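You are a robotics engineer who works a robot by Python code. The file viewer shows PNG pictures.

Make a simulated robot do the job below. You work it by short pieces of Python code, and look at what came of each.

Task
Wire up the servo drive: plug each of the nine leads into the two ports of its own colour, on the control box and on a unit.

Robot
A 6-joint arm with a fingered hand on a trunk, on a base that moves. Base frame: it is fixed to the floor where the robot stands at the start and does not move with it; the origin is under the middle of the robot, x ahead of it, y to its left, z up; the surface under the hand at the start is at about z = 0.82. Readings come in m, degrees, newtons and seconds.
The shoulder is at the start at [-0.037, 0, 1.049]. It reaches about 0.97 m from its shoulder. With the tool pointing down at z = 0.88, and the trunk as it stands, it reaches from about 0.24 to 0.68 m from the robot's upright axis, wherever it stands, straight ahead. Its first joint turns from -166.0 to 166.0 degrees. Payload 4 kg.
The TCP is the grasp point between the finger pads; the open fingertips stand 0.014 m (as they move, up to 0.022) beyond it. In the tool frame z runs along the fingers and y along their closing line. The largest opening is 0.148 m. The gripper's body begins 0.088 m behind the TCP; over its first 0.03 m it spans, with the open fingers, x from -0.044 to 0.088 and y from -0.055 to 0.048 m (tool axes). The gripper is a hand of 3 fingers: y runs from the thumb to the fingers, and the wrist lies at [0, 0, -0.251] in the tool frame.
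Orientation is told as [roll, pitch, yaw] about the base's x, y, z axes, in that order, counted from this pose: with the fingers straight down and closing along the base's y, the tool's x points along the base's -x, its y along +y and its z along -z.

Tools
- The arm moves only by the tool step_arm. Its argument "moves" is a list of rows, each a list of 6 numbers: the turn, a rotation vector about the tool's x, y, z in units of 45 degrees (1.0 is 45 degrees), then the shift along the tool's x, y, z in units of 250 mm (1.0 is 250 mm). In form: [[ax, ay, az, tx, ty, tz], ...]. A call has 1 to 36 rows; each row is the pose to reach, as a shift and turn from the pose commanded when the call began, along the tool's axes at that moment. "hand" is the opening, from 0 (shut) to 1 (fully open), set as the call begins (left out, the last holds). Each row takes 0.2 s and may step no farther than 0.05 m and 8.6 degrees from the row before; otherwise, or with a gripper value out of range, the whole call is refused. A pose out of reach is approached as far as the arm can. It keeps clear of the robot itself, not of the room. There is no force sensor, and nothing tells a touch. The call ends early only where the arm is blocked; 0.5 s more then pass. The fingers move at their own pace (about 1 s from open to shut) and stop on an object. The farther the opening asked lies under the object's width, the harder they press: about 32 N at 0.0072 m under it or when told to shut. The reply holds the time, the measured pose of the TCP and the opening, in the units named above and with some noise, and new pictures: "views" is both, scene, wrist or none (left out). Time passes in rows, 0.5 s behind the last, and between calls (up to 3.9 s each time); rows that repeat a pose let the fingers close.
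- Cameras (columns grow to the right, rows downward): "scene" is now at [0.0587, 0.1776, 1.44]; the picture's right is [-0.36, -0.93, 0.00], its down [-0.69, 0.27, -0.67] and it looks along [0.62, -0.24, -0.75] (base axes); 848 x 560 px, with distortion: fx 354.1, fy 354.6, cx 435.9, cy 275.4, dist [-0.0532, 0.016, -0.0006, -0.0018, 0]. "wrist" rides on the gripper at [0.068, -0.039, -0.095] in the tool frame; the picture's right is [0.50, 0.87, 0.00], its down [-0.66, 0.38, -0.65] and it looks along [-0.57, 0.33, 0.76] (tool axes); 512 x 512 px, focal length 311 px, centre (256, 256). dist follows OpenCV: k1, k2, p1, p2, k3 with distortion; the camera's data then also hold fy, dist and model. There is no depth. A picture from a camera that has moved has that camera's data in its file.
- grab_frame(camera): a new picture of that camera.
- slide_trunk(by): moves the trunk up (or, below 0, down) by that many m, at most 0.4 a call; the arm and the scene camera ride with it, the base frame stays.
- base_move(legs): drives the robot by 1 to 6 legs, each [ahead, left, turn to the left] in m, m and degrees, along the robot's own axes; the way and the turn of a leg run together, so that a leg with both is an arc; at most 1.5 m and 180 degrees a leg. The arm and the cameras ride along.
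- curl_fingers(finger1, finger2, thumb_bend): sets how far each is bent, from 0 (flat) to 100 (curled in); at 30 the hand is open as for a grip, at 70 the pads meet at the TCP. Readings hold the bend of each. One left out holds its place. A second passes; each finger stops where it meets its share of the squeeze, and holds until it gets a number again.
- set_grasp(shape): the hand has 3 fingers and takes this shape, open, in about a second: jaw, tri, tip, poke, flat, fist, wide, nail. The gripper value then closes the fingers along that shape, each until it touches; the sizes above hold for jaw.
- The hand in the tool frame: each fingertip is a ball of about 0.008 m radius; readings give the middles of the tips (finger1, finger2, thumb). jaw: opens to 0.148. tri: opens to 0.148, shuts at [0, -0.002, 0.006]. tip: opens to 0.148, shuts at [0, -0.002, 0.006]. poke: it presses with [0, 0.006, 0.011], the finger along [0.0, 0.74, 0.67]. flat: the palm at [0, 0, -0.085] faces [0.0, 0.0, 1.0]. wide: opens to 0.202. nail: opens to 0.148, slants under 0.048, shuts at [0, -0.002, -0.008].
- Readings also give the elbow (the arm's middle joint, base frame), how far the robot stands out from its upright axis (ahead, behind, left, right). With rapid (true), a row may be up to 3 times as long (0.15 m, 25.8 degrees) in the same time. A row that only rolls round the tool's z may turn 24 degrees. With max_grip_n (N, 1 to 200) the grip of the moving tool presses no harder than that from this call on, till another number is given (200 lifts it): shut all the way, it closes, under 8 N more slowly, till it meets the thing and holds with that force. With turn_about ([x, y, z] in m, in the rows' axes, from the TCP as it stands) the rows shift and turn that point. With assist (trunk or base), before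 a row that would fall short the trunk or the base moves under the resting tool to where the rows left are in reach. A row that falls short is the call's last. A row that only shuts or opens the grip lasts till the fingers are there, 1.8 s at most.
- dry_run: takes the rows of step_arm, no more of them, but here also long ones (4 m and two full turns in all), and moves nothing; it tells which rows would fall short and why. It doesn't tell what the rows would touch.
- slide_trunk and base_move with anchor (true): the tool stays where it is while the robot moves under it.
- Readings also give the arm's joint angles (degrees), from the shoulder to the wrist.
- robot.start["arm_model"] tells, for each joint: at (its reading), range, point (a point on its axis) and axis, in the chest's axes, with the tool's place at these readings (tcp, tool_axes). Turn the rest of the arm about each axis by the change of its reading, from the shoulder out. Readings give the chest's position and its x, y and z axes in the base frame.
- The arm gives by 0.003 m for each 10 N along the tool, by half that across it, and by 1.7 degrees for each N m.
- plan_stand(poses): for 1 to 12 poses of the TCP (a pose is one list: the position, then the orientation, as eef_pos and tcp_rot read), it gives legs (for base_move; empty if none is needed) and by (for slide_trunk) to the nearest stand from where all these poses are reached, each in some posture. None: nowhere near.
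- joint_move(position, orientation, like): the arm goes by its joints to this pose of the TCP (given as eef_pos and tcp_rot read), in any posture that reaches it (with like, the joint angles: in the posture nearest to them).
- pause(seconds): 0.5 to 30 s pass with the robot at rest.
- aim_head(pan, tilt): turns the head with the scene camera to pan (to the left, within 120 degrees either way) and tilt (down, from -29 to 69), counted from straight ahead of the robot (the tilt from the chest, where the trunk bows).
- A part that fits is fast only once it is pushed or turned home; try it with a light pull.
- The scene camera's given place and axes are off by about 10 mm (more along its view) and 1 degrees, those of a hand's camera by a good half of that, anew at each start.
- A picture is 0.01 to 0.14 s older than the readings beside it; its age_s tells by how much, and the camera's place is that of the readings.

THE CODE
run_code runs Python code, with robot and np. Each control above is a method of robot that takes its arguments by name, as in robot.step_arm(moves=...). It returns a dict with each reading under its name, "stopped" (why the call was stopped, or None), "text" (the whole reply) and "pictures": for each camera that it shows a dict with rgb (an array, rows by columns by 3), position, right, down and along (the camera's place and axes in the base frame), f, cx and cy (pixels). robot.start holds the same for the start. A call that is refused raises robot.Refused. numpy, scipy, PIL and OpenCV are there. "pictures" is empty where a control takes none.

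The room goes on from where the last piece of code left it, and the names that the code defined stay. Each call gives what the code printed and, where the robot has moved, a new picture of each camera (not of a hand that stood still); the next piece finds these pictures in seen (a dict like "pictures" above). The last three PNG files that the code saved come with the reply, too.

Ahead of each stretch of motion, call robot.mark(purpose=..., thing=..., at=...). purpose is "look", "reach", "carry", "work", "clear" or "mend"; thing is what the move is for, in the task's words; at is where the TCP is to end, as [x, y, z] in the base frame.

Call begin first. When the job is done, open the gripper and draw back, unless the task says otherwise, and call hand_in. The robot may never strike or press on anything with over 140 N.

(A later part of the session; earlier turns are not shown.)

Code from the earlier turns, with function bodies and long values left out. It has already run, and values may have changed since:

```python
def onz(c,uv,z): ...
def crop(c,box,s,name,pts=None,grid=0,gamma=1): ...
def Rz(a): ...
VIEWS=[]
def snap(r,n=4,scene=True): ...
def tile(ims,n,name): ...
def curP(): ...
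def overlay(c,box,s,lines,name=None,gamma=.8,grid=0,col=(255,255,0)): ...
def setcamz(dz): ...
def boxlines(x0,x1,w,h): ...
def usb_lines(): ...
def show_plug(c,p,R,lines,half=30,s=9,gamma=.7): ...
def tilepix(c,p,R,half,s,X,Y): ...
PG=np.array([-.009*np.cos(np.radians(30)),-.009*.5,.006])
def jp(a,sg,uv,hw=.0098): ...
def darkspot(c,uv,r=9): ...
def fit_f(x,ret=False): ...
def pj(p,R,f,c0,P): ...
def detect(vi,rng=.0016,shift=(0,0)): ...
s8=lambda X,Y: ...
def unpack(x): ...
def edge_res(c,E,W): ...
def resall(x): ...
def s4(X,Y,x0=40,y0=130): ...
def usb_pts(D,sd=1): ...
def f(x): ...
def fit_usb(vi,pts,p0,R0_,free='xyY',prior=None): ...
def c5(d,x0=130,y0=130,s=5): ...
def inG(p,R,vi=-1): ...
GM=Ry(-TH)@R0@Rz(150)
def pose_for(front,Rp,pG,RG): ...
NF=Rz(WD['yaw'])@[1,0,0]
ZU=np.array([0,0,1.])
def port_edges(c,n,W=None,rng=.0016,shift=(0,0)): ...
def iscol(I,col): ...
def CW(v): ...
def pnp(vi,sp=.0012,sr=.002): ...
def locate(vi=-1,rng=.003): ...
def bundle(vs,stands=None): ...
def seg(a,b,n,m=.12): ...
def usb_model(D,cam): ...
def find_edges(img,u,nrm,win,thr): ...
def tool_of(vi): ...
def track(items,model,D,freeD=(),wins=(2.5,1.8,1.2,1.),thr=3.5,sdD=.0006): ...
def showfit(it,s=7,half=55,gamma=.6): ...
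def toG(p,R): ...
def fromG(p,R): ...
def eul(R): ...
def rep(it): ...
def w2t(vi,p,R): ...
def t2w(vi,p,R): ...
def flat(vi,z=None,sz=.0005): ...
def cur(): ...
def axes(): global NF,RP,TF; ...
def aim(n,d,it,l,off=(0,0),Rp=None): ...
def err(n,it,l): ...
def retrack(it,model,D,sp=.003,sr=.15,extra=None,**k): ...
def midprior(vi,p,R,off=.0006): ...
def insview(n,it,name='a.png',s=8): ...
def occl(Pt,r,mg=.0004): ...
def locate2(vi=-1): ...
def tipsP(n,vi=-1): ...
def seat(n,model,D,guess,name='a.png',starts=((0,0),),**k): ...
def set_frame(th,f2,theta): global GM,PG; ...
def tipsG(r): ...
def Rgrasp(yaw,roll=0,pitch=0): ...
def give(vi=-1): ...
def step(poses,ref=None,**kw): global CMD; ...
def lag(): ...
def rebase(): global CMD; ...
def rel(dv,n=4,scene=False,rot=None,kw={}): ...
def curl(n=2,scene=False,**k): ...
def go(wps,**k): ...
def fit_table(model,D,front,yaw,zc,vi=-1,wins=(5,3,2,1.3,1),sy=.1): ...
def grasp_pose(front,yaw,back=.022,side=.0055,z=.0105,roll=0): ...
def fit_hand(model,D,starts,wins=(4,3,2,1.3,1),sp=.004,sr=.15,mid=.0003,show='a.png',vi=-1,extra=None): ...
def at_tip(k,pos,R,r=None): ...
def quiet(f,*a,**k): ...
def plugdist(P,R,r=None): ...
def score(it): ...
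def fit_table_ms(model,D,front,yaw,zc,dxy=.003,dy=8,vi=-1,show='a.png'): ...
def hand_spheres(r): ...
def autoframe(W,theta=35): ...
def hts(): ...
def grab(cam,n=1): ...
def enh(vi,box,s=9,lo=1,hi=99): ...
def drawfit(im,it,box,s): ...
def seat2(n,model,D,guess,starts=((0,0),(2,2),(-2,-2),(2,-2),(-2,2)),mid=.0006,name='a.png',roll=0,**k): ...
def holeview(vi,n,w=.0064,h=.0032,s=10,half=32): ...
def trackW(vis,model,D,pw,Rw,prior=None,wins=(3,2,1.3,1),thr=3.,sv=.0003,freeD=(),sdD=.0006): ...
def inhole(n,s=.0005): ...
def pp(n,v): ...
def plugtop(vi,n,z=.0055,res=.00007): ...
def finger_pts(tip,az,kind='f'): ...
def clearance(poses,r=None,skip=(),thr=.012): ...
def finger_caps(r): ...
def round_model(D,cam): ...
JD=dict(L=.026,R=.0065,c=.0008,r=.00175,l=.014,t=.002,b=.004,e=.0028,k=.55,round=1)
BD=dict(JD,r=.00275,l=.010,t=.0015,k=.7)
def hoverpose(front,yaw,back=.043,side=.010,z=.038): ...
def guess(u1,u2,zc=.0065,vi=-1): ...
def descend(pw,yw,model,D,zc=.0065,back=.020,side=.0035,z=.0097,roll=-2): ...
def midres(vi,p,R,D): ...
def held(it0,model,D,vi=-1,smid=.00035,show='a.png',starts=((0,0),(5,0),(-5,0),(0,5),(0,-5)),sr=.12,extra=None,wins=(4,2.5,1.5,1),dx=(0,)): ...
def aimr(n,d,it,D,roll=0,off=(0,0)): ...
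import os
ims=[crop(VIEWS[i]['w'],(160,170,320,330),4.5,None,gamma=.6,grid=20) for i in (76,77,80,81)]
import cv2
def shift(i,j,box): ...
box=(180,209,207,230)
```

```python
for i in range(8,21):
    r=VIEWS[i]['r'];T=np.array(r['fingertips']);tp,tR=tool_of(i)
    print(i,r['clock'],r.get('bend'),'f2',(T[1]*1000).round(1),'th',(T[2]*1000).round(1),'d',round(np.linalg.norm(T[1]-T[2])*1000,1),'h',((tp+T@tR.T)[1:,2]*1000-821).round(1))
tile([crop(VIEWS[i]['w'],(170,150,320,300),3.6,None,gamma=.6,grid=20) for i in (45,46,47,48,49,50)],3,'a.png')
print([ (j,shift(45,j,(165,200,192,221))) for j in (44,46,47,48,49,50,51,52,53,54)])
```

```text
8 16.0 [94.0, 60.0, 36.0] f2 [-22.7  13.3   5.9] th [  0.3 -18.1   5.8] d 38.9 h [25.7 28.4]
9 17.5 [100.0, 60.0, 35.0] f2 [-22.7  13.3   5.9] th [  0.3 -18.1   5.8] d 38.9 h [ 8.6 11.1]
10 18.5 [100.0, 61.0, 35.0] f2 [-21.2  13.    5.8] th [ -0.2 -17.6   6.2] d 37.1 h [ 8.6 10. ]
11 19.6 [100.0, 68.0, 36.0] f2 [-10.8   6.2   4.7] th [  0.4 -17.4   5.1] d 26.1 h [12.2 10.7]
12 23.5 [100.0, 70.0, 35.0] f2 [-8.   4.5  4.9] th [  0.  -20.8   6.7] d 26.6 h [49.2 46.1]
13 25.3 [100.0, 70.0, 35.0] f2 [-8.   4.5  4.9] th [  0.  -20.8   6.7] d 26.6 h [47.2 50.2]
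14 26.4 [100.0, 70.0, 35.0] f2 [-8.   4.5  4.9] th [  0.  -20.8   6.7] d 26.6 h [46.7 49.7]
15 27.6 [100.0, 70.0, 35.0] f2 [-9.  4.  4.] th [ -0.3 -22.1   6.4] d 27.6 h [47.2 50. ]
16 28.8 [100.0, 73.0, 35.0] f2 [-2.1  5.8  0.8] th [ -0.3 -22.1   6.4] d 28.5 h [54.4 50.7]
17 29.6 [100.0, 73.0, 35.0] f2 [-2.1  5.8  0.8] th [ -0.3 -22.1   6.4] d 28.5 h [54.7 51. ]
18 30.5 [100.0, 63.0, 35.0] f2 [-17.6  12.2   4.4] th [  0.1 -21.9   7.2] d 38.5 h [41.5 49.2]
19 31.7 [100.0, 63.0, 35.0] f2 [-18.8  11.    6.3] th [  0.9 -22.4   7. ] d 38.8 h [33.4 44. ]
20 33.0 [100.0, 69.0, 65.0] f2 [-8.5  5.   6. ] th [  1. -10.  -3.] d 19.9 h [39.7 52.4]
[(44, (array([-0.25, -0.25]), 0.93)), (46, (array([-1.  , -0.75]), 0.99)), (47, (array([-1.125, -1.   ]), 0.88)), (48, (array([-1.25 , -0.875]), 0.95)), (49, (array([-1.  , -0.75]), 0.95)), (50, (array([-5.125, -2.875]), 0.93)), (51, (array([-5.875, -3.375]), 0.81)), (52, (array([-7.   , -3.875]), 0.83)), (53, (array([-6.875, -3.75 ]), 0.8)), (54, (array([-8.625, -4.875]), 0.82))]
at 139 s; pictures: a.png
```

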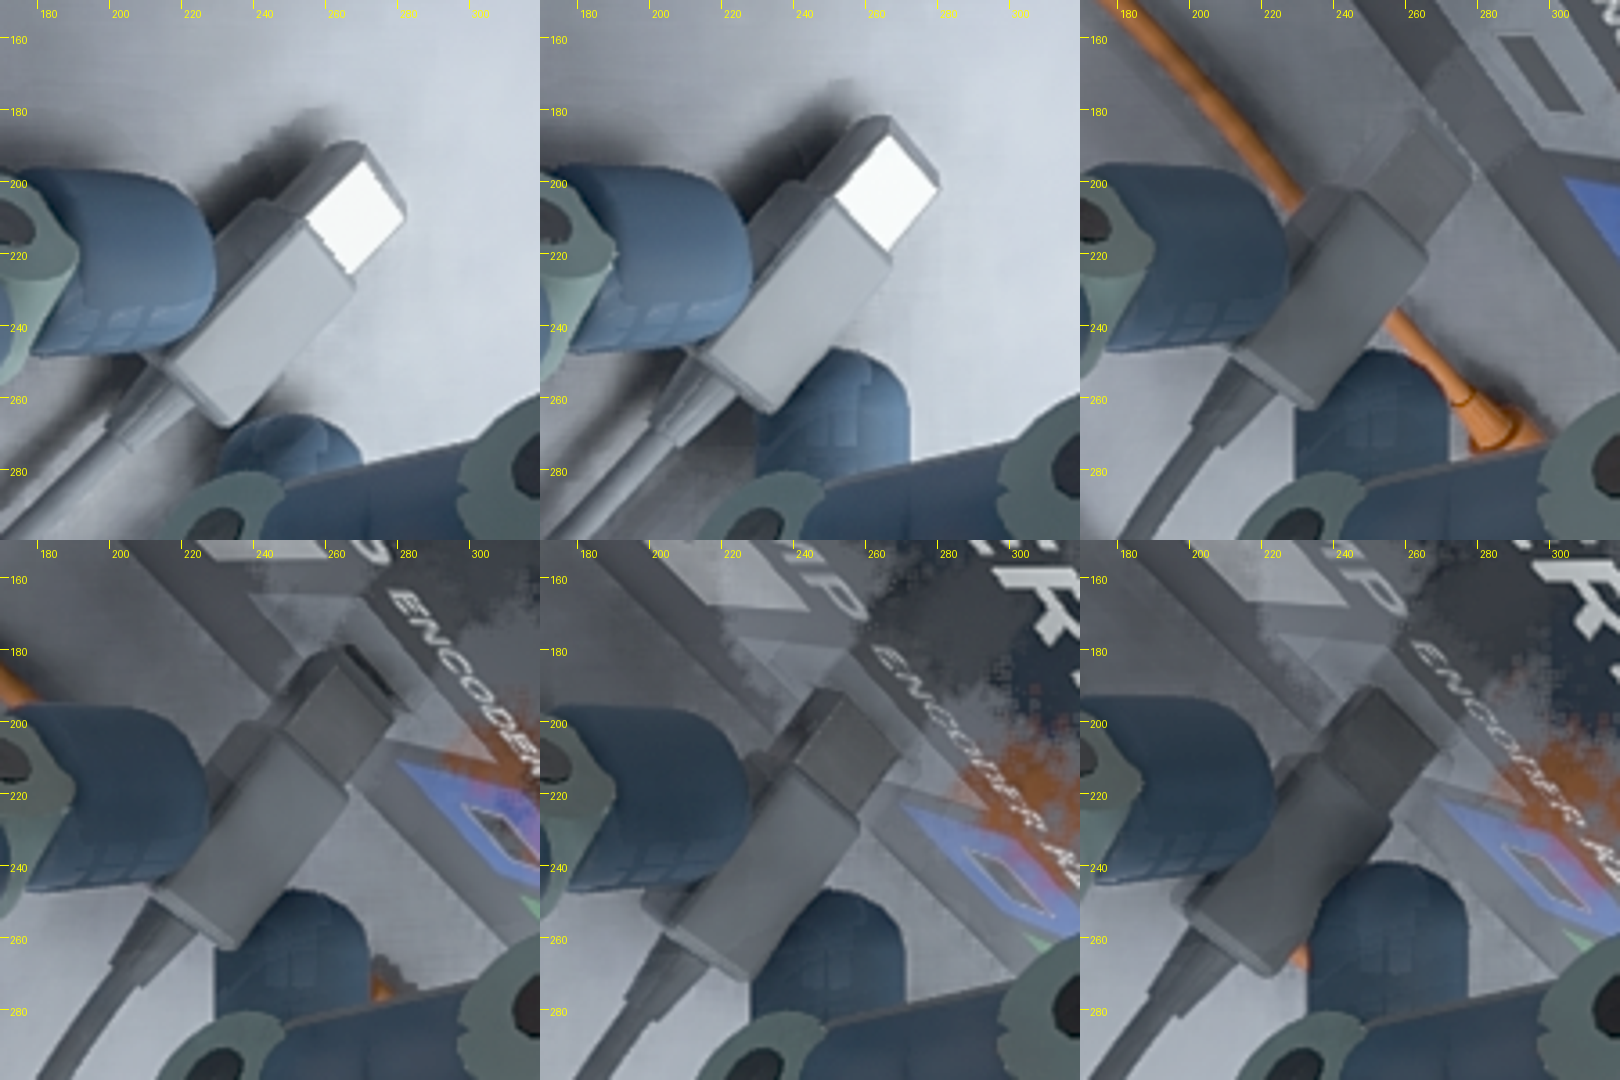

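```python
Ph,Rh=hoverpose((.736,-.138),-55)
robot.mark(purpose='mend',thing='yellow lead, dropped plug',at=[float(x) for x in Ph])
curl(finger2=61.5,n=1)
P,R=curP()
v=go([(np.array([.765,.06,.897]),Rgrasp(-8)),(np.array([.742,-.045,.895]),Rgrasp(-38)),(Ph,Rh)],kw=dict(max_grip_n=16),n=6)
crop(v['w'],(130,90,400,360),3.5,'a.png',gamma=.7,grid=20)
```

```text
locate 83 {'Cred': 6, 'Cyellow': 8, 'Ugrey': 2} (array([0.69, 0.13, 0.02]), array([ 0.05,  0.09, -0.03]), 0.09)
bend [100.0, 62.0, 70.0] tips [[-1.7, -18.2, -1.5], [-0.3, 12.4, -0.3]] lag [ 1.4  0.1 -1. ]
clearance mm: {}
11 rows; q min [ -2.   3.  98. -37.  25.  56.] max [  8.   8. 100.  -0.  39. 126.] end [  8.   8.  99. -37.  39. 126.] err 0.0
locate 84 {'Corange': 4} (array([0.12, 0.04, 0.01]), array([ 0.01, -0.  , -0.  ]), 0.03)
miss mm [ 0.8 -2.  -1.9] deg [-0.2  0.2  0.3] lag [ 0.8 -2.  -1.9] tips [[-3.4, -18.8, -2.5], [-0.3, 12.4, -0.3]]
at 142 s; pictures: scene, wrist, a.png
```

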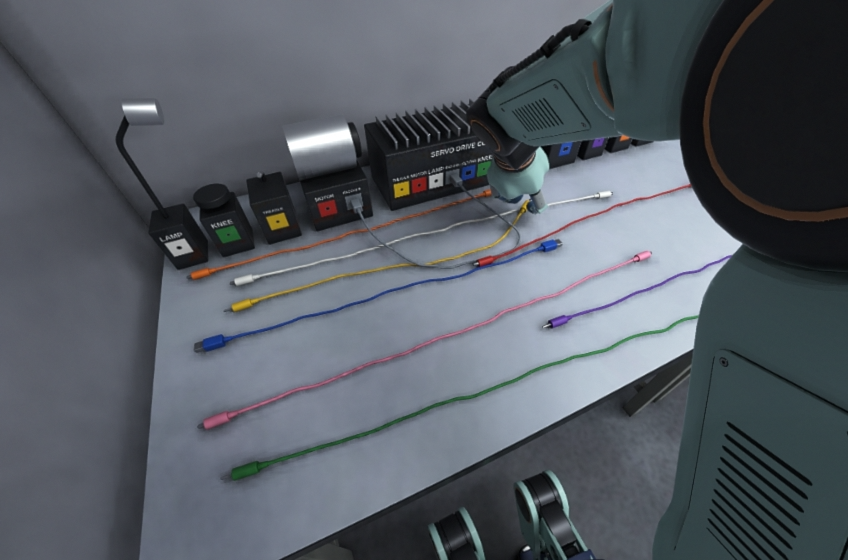

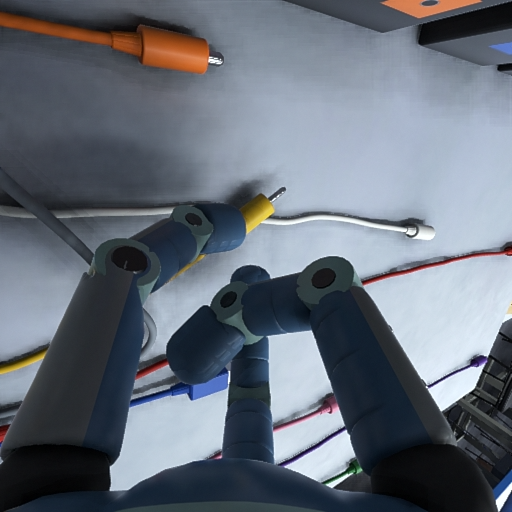

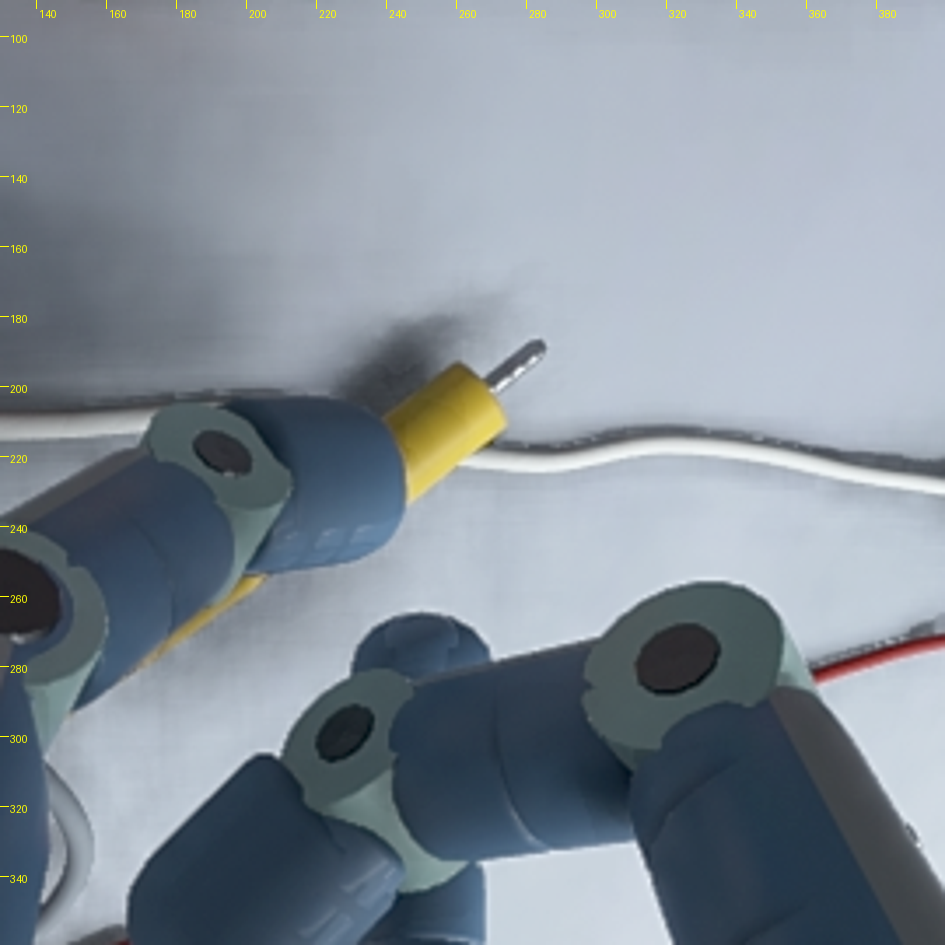

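```python
for zc in (.0065,.0085,.0105,.012):
    f,y=guess((267,202),(285,188),zc);print(zc,f,y)
f,y=guess((267,202),(285,188),.0105)
pw,yw,it=fit_table_ms(round_model,JD,f,y,.0105,dxy=.002,dy=5,show=None)
pw0=np.array([pw[0],pw[1],.821+.0105]);R0=Rz(yw)
pw2,Rw2,its,_=trackW([80+2,84],round_model,JD,pw0,R0,wins=(2.5,2,1.3,1),sv=.0008)
print(pw2,eul(Rw2),[round(score(i)) for i in its])
f,y=guess((205,57),(224,60));print(f,y)
po,yo,ito=fit_table_ms(round_model,BD,f,y,.0065,dxy=.002,dy=5,show=None)
tile([showfit(it,s=6,half=55),showfit(its[1],s=6,half=55),showfit(its[0],s=6,half=55),showfit(ito,s=5,half=66)],2,'a.png')
```

```text
0.0065 [ 0.7352 -0.1314] -54.664695904770504
0.0085 [ 0.7356 -0.13  ] -54.66469590477031
0.0105 [ 0.7361 -0.1287] -54.66469590477056
0.012 [ 0.7364 -0.1276] -54.66469590477046
on table [ 0.736  -0.1283  0.8315] -53.8 scores [49, 49, 49, 49, 49, 49, 49] sd [0.11 0.11] 0.4
[ 0.7356 -0.1292  0.8308] [ -0.   -0.7 -53.4] [53, 50]
[ 0.7982 -0.0907] -85.94194332285971
on table [ 0.7983 -0.09    0.8275] -87.5 scores [55, 55, 30, 55, 41, 32, 33] sd [0.11 0.05] 0.1
at 142 s; pictures: a.png
```

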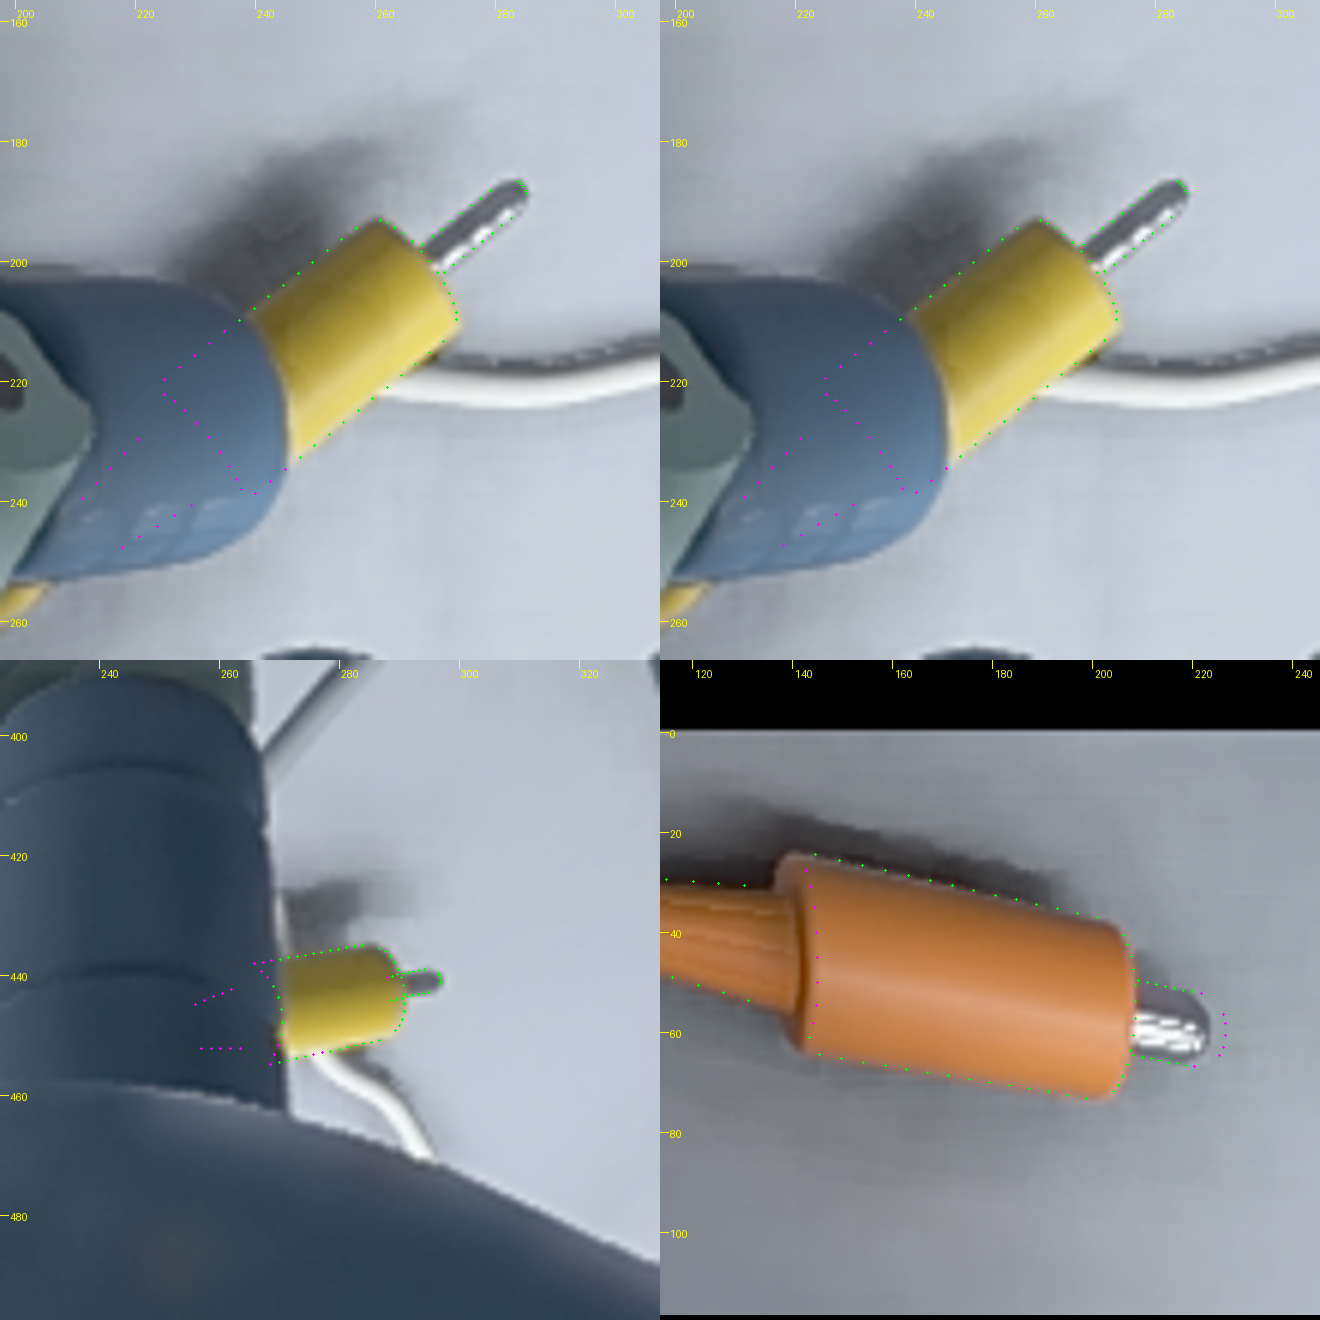

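```python
c=CW(VIEWS[84]);Wc=onz(c,[(60,212),(140,211),(172,209),(265,221),(290,221),(320,216),(360,222)],.823)
pw=np.array([.7358,-.1288,.8312]);yw=-53.6
print(((Wc-pw)@Rz(yw)*1000).round(1))
BD.update(L=.0262,c=.00075,b=.0042,e=.0027,l=.009)
po,yo,ito=fit_table_ms(round_model,BD,po,yo,.0065,dxy=.001,dy=2,show=None)
D2=track([ito],round_model,BD,freeD=('L','r','l'),wins=(2,1.5,1));print({k:round(float(v)*1000,2) for k,v in D2.items()})
showfit(ito,s=8,half=66).save('a.png')
```

```text
[[-81.3  54.   -8.2]
 [-55.9  34.7  -8.2]
 [-43.3  26.2  -8.2]
 [ -3.1 -14.   -8.2]
 [ 11.7 -25.9  -8.2]
 [ 33.1 -38.7  -8.2]
 [ 62.8 -68.1  -8.2]]
on table [ 0.7983 -0.0897  0.8275] -87.5 scores [61, 61, 61, 61, 61, 61, 61] sd [0.09 0.05] 0.2
{'L': 26.55, 'R': 6.5, 'c': 0.75, 'r': 2.71, 'l': 8.65, 't': 1.5, 'b': 4.2, 'e': 2.7, 'k': 700.0, 'round': 1000.0}
at 142 s; pictures: a.png
```

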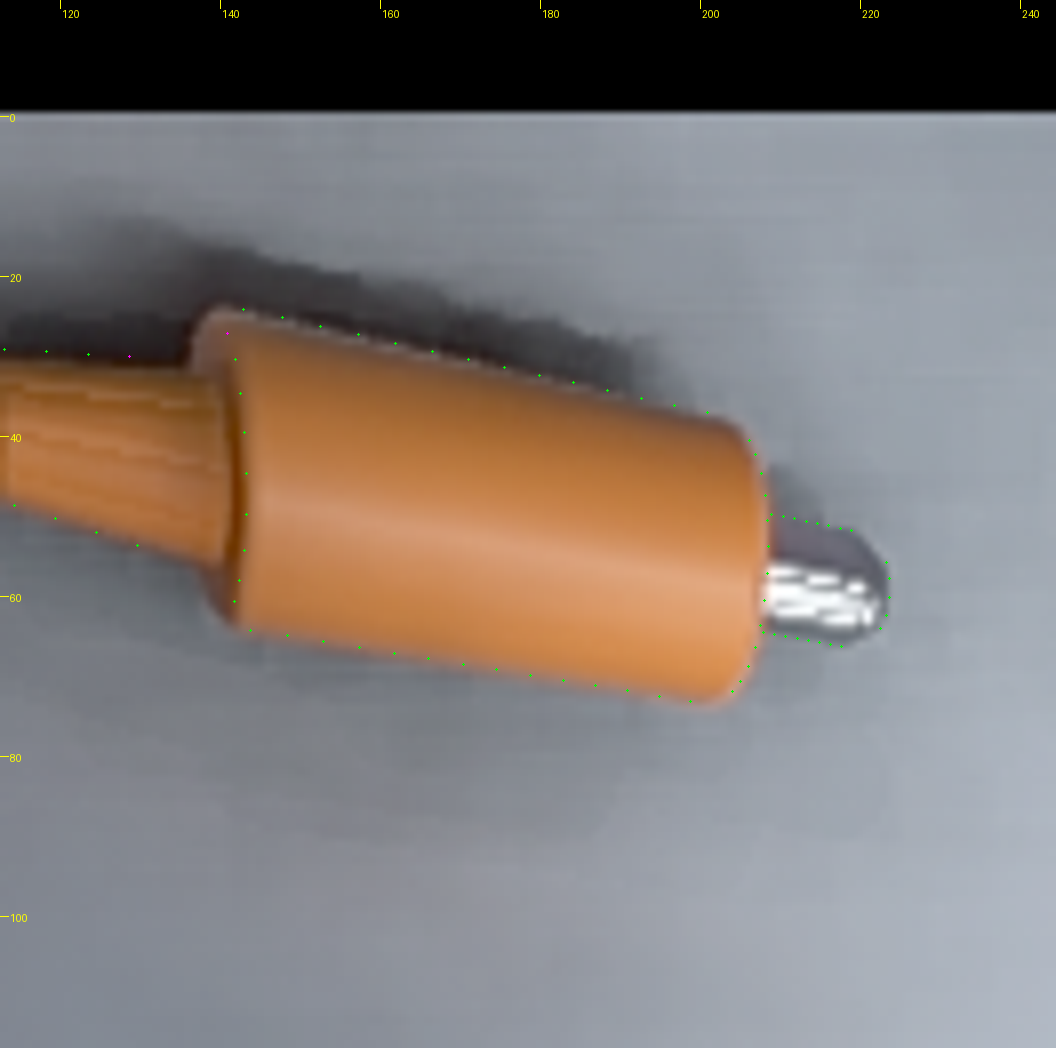

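```python
BD.update(L=.0264,r=.00272,l=.0087)
a,b,it=descend(pw,yw,round_model,JD,zc=.0102,back=.0175,side=.003,z=.0100,roll=-2.5)
```

```text
clearance mm: {'table': (0.6, 'f', 4)}
5 rows; q min [  9.   9.  98. -39.  37. 124.] max [  9.  12.  99. -37.  39. 125.] end [  9.  12.  98. -39.  37. 125.] err 0.0
locate 85 {'Corange': 4} (array([ 0.87, -0.25,  1.02]), array([0.02, 0.03, 0.01]), 0.03)
miss mm [0.7 0.7 1.6] deg [ 0.1 -0.2 -0.3] lag [ 1.4 -1.3 -0.3] tips [[-3.4, -18.8, -2.5], [-0.3, 12.4, -0.3]]
on table [ 0.7358 -0.1281  0.8312] -53.6 scores [58, 58, 58, 58, 58, 58, 58] sd [0.09 0.12] 0.3
85 G [17.2 -3.4 -1.5] [ 2.3 -0.1  0.3] sd [0.1 0.1 0.1] [0.3 0.3 0.3] n 68 med 0.1 tips in plug [[-20.6, -15.3, -0.4], [-17.4, 15.9, 0.6]]
tip heights [ 9.8 10.8]
at 144 s; pictures: scene, wrist, a.png
```

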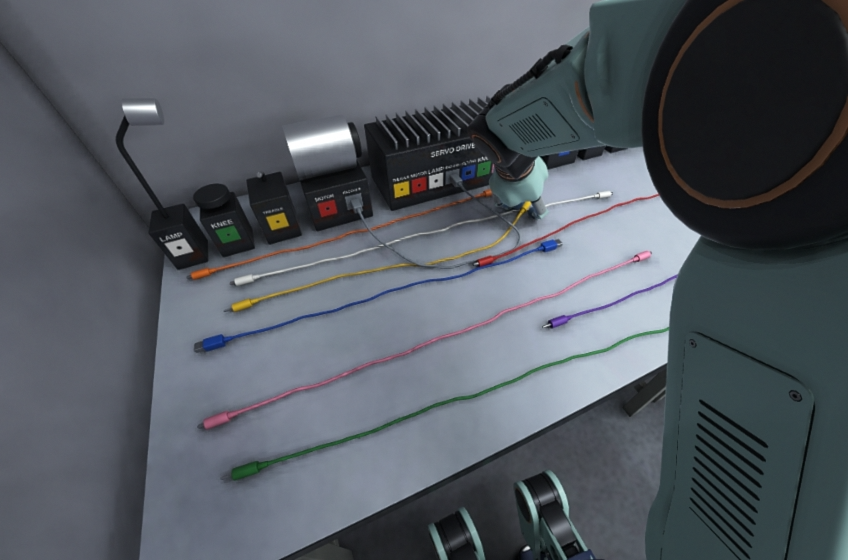

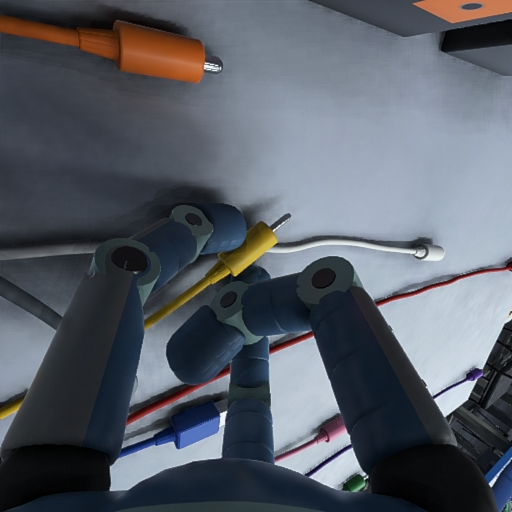

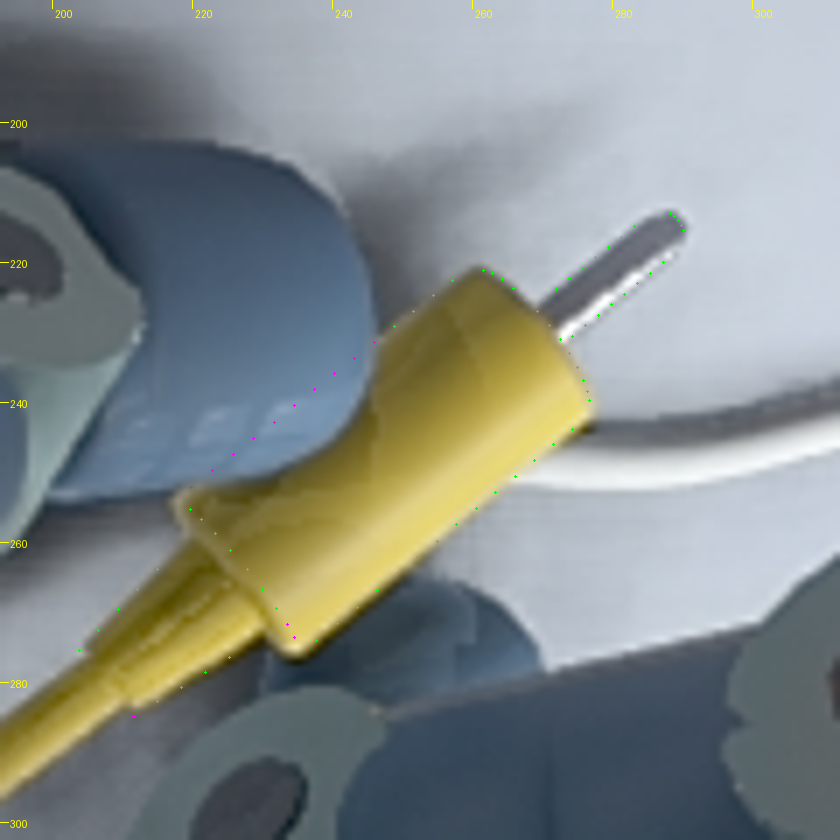

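```python
it0=it
v=curl(finger2=69,n=6)
print(shift(85,len(VIEWS)-1,(180,209,207,230)),hts())
it1=held(it0,round_model,JD)
```

```text
locate 86 {} (array([0., 0., 0.]), array([0., 0., 0.]), None)
bend [100.0, 64.0, 34.0] tips [[2.4, -11.9, -3.5], [0.1, 13.1, -1.1]] lag [-0.1 -0.7 -0.6]
(array([-3.   , -1.625]), 0.99) [8.3 9.6]
86 G [18.9  3.  -2.4] [ 2.2 -1.9  8.2] sd [0.1 0.3 0.4] [0.6 0.9 0.7] n 47 med 0.28 tips in plug [[-18.5, -12.4, -0.0], [-17.1, 12.7, 1.3]]
scores [29, 32, 21, 29, 23] tip G [32.2  4.9 -1.9] mid 0.15
at 145 s; pictures: scene, wrist, a.png
```

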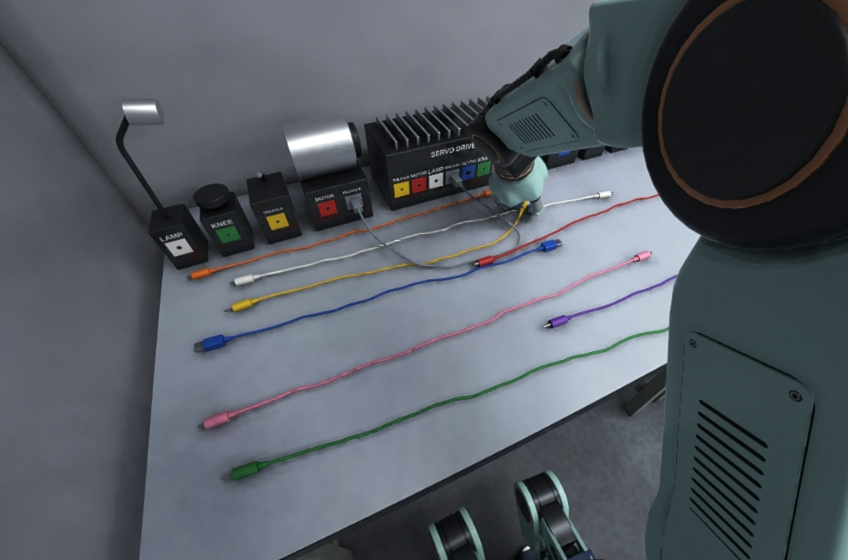

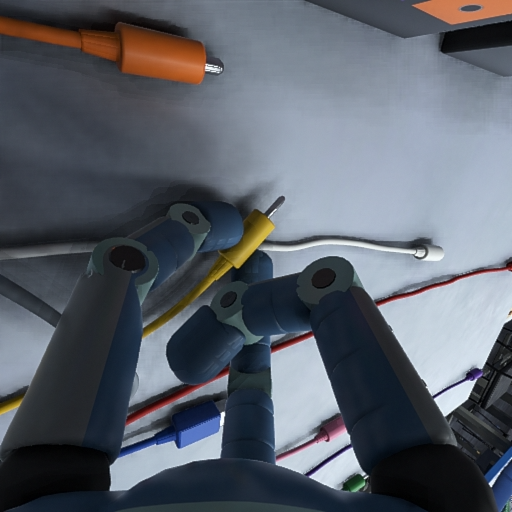

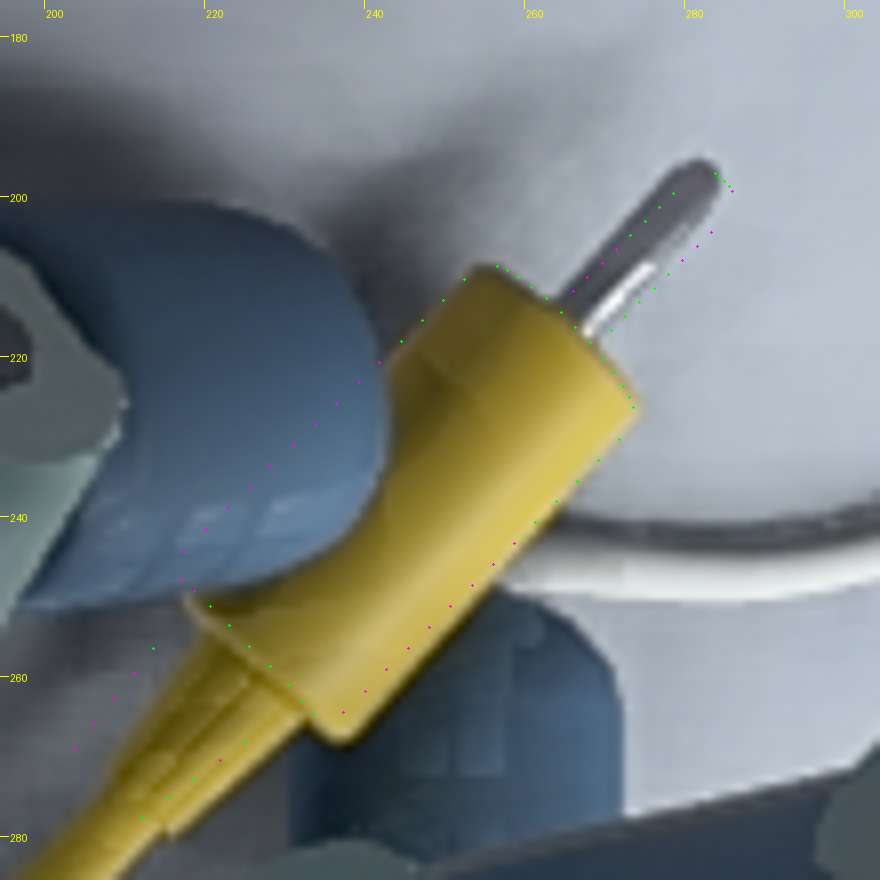

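```python
ST=((0,0),(6,0),(12,0),(18,0),(12,5),(12,-5),(-6,0))
it1=held(it0,round_model,JD,starts=ST,show=None)
robot.mark(purpose='carry',thing='yellow lead, plug for the control box',at=[float(x) for x in pp('Cyellow',(-38,0,0))])
v=rel([(0,0,3),(0,0,10),(0,0,17),(0,0,20)],n=6)
it2=held(it1,round_model,JD,show=None)
print(shift(85,len(VIEWS)-1,(180,209,207,230)))
tile([showfit(it1,s=7,half=55),showfit(it2,s=7,half=55)],2,'a.png')
```

```text
86 G [18.7  3.6 -2. ] [ 2.3  0.6 11. ] sd [0.1 0.2 0.3] [0.6 0.6 0.5] n 66 med 0.14 tips in plug [[-19.0, -12.2, -1.2], [-16.5, 12.9, 0.2]]
scores [29, 56, 56, 32, 56, 56, 24] tip G [31.9  6.2 -2.2] mid 0.28
locate 87 {'Corange': 8, 'Cpurple': 4} (array([ 0.14,  0.15, -0.67]), array([ 0.01,  0.  , -0.03]), 0.05)
moved [ 1.54 -1.18 20.45] asked [ 0  0 20] lag [ 1.5 -1.8 -0.2] tips [[1.2, -12.4, -5.0], [0.1, 13.1, -1.1]]
87 G [18.5  2.8 -2.5] [ 2.2 -0.8  8.9] sd [0.1 0.2 0.3] [0.6 0.6 0.5] n 63 med 0.12 tips in plug [[-19.5, -12.4, -1.7], [-16.6, 13.1, 1.1]]
scores [54, 26, 54, 54, 54] tip G [31.8  4.8 -2.3] mid 0.29
(array([-2.75, -1.5 ]), 0.98)
at 146 s; pictures: scene, wrist, a.png
```

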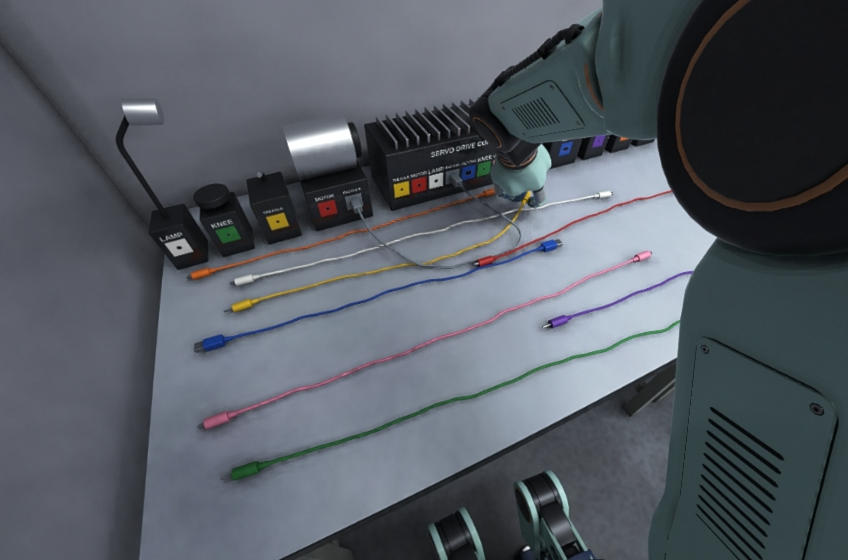

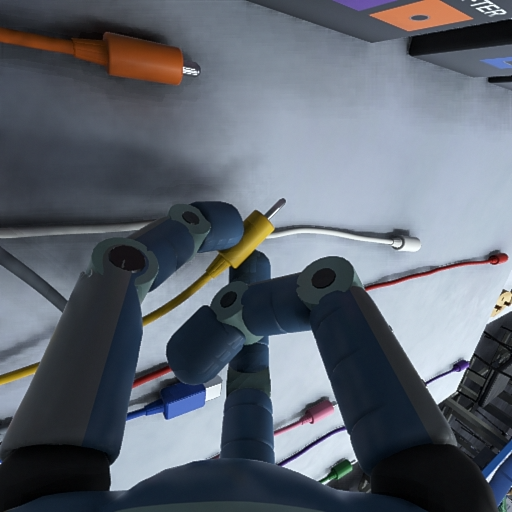

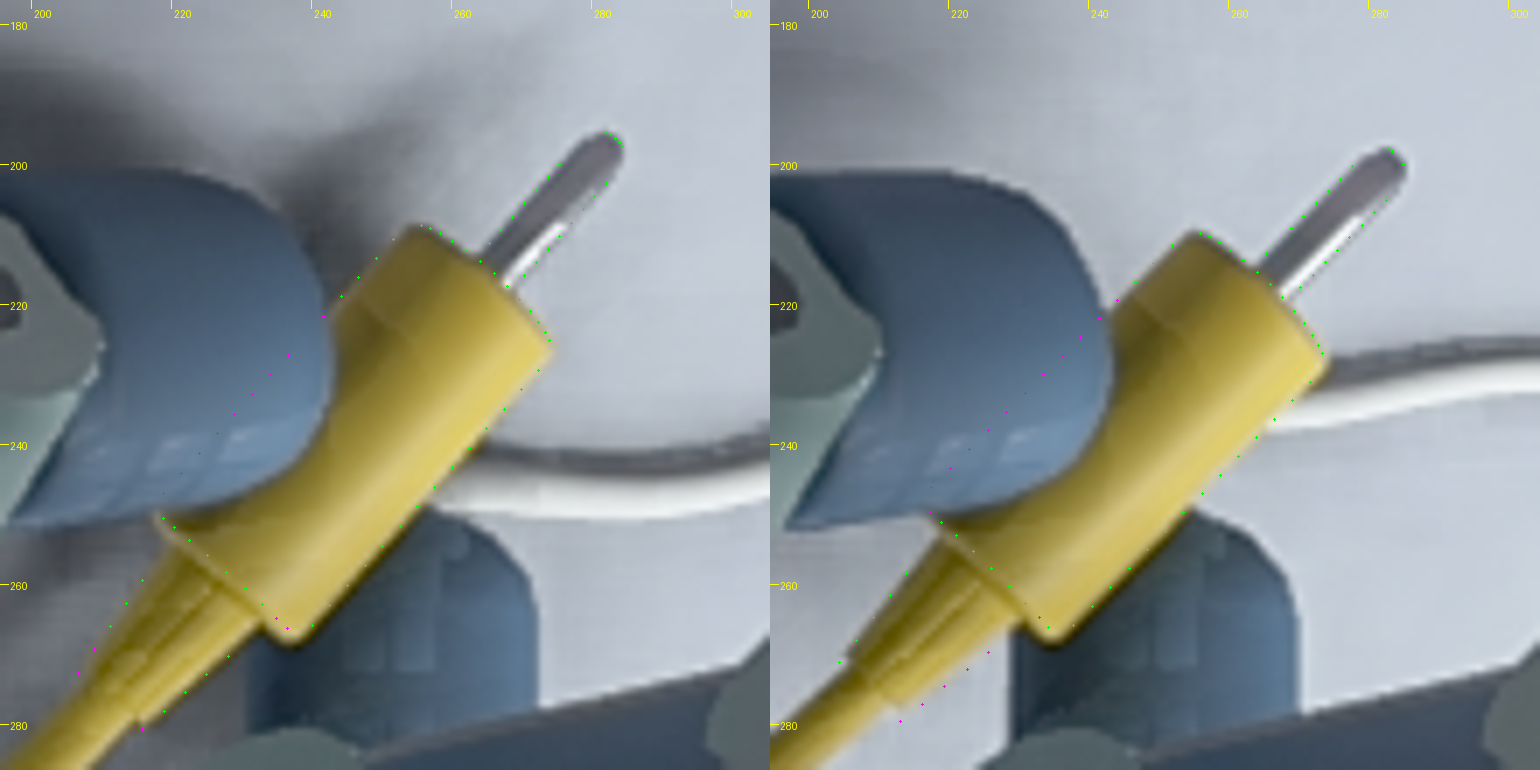

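```python
Pt,Rt=aimr('Cyellow',.006,it2,JD,roll=-4)
v=go([(np.array([.732,-.06,.877]),Rgrasp(-38,-3)),(np.array([.757,.045,.877]),Rgrasp(-13,-4)),(Pt-NF*.006+ZU*.001,Rt),(Pt,Rt)],vmax=.03,n=6)
it3=held(it2,round_model,JD,show=None);err('Cyellow',it3,JD['l']);print(shift(85,len(VIEWS)-1,(180,209,207,230)))
insview('Cyellow',it3)
```

```text
clearance mm: {}
11 rows; q min [ -7.   4.  97. -36.  28.  81.] max [  9.  10. 102. -22.  39. 121.] end [ -7.   8.  98. -22.  28.  81.] err 0.0
(still moving for 1 frames)
locate 88 {'Cred': 8, 'Cyellow': 8, 'Ugrey': 2} (array([ 0.51, -0.53,  0.05]), array([0.04, 0.04, 0.03]), 0.08)
miss mm [ 0.9  1.  -1.6] deg [0.2 0.  0.1] lag [ 0.9  1.  -1.6] tips [[1.6, -12.9, -4.7], [-1.2, 12.4, -0.5]]
88 G [18.9  3.2 -2.5] [ 2.2 -3.3 11.7] sd [0.1 0.2 0.3] [0.6 0.7 0.5] n 66 med 0.17 tips in plug [[-20.3, -12.3, -0.5], [-17.7, 13.2, 2.5]]
scores [53, 53, 53, 53, 53] tip G [32.   5.9 -1.7] mid 0.52
tip vs Cyellow (in, left, up) mm [-4.61  2.16 -1.14] angles [-1.5 -2.3  3.1]
(array([-2.375, -1.125]), 0.89)
at 149 s; pictures: scene, wrist, a.png
```

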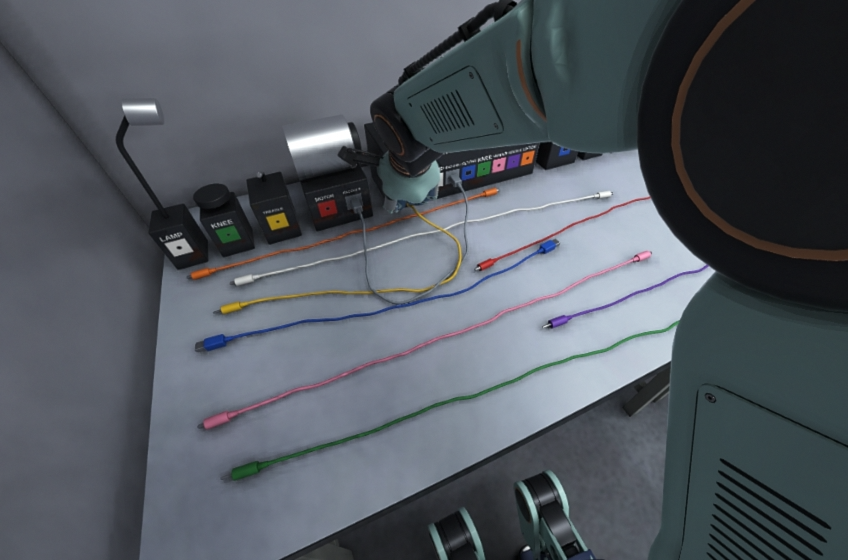

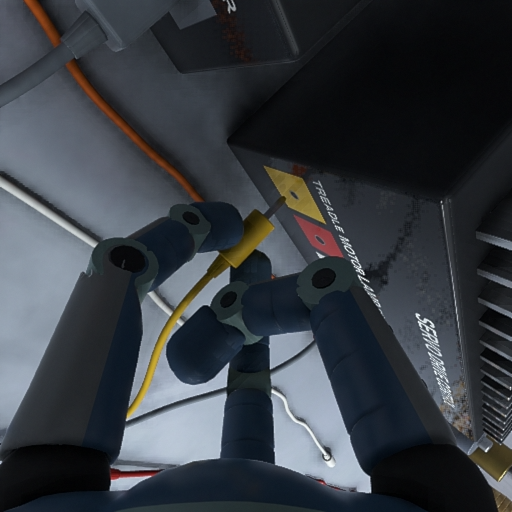

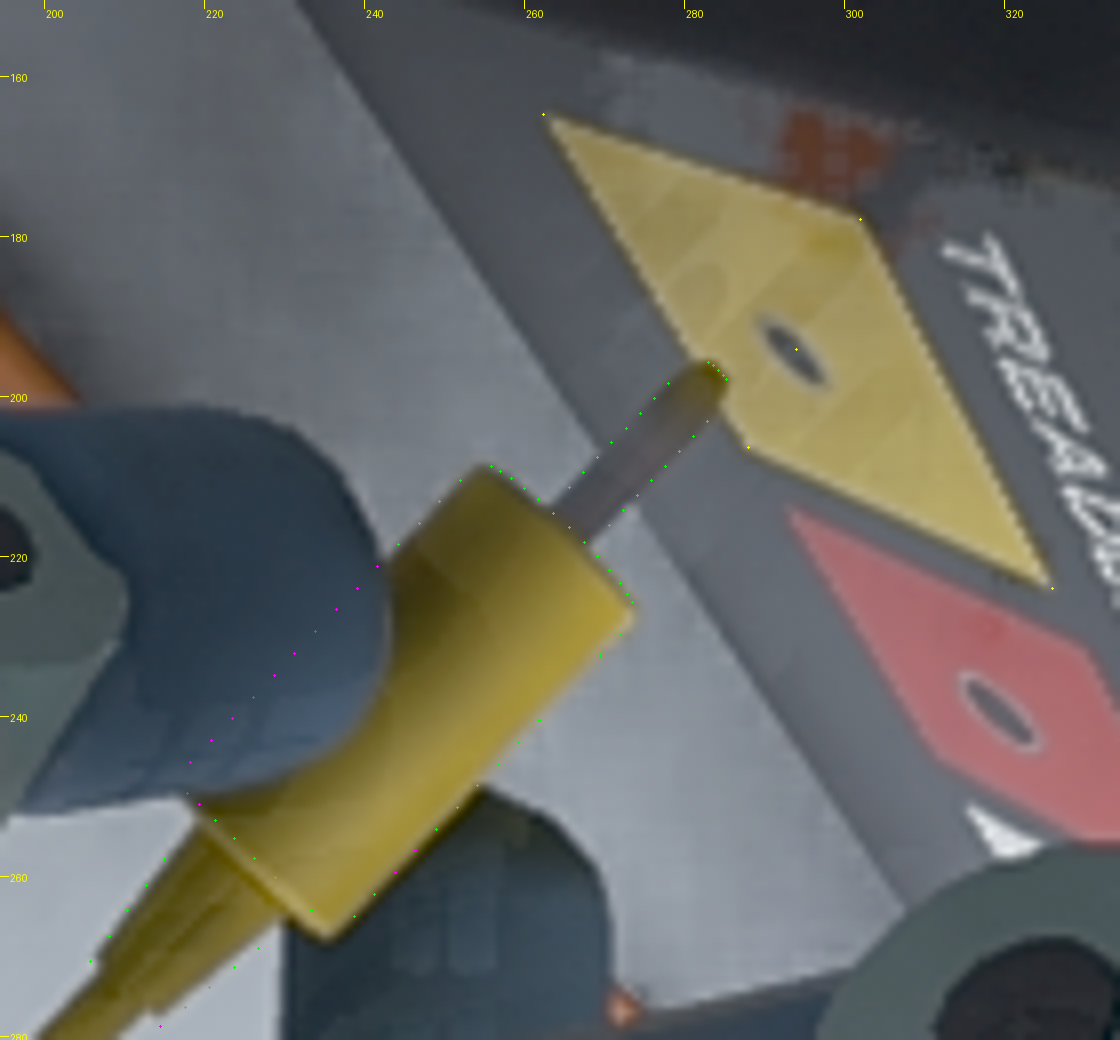

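```python
def rollnow():
    return eul(RP.T@curP()[1]@GM.T)[0]
def toward(n,it,D,ds,roll=None,off=(0,0),kw={},n_=6,ang=1.):
    roll=rollnow() if roll is None else roll
    poses=[aimr(n,d/1000,it,D,roll=roll,off=np.array(off)/1000) for d in ds]
    r=step(poses,**kw);v=snap(r,n_,False);locate()
    print('miss',(RP.T@(curP()[0]-poses[-1][0])*1000).round(1),'lag',lag(),'tips',tipsG(r)[1:].tolist());return v
robot.mark(purpose='work',thing='yellow lead into the control box',at=[float(x) for x in pp('Cyellow',(-20,0,0))])
v=toward('Cyellow',it3,JD,[3,1.5])
it4=held(it3,round_model,JD,show=None);err('Cyellow',it4,JD['l'])
insview('Cyellow',it4)
```

```text
locate 89 {'Cred': 2, 'Cyellow': 2, 'Ugrey': 2} (array([ 0.48, -0.26,  0.01]), array([0.01, 0.01, 0.  ]), 0.06)
miss [ 0.3 -1.   0.6] lag [ 1.2  0.  -1. ] tips [[1.6, -12.9, -4.7], [-1.2, 12.4, -0.5]]
89 G [18.9  3.1 -2.6] [ 2.3 -2.9 11.1] sd [0.1 0.2 0.3] [0.6 0.7 0.5] n 65 med 0.12 tips in plug [[-20.1, -12.4, -0.6], [-17.8, 13.1, 2.5]]
scores [53, 54, 53, 53, 51] tip G [32.   5.6 -1.9] mid 0.46
tip vs Cyellow (in, left, up) mm [-1.32 -1.33  0.31] angles [-1.7  0.6 -0.7]
at 150 s; pictures: scene, wrist, a.png
```

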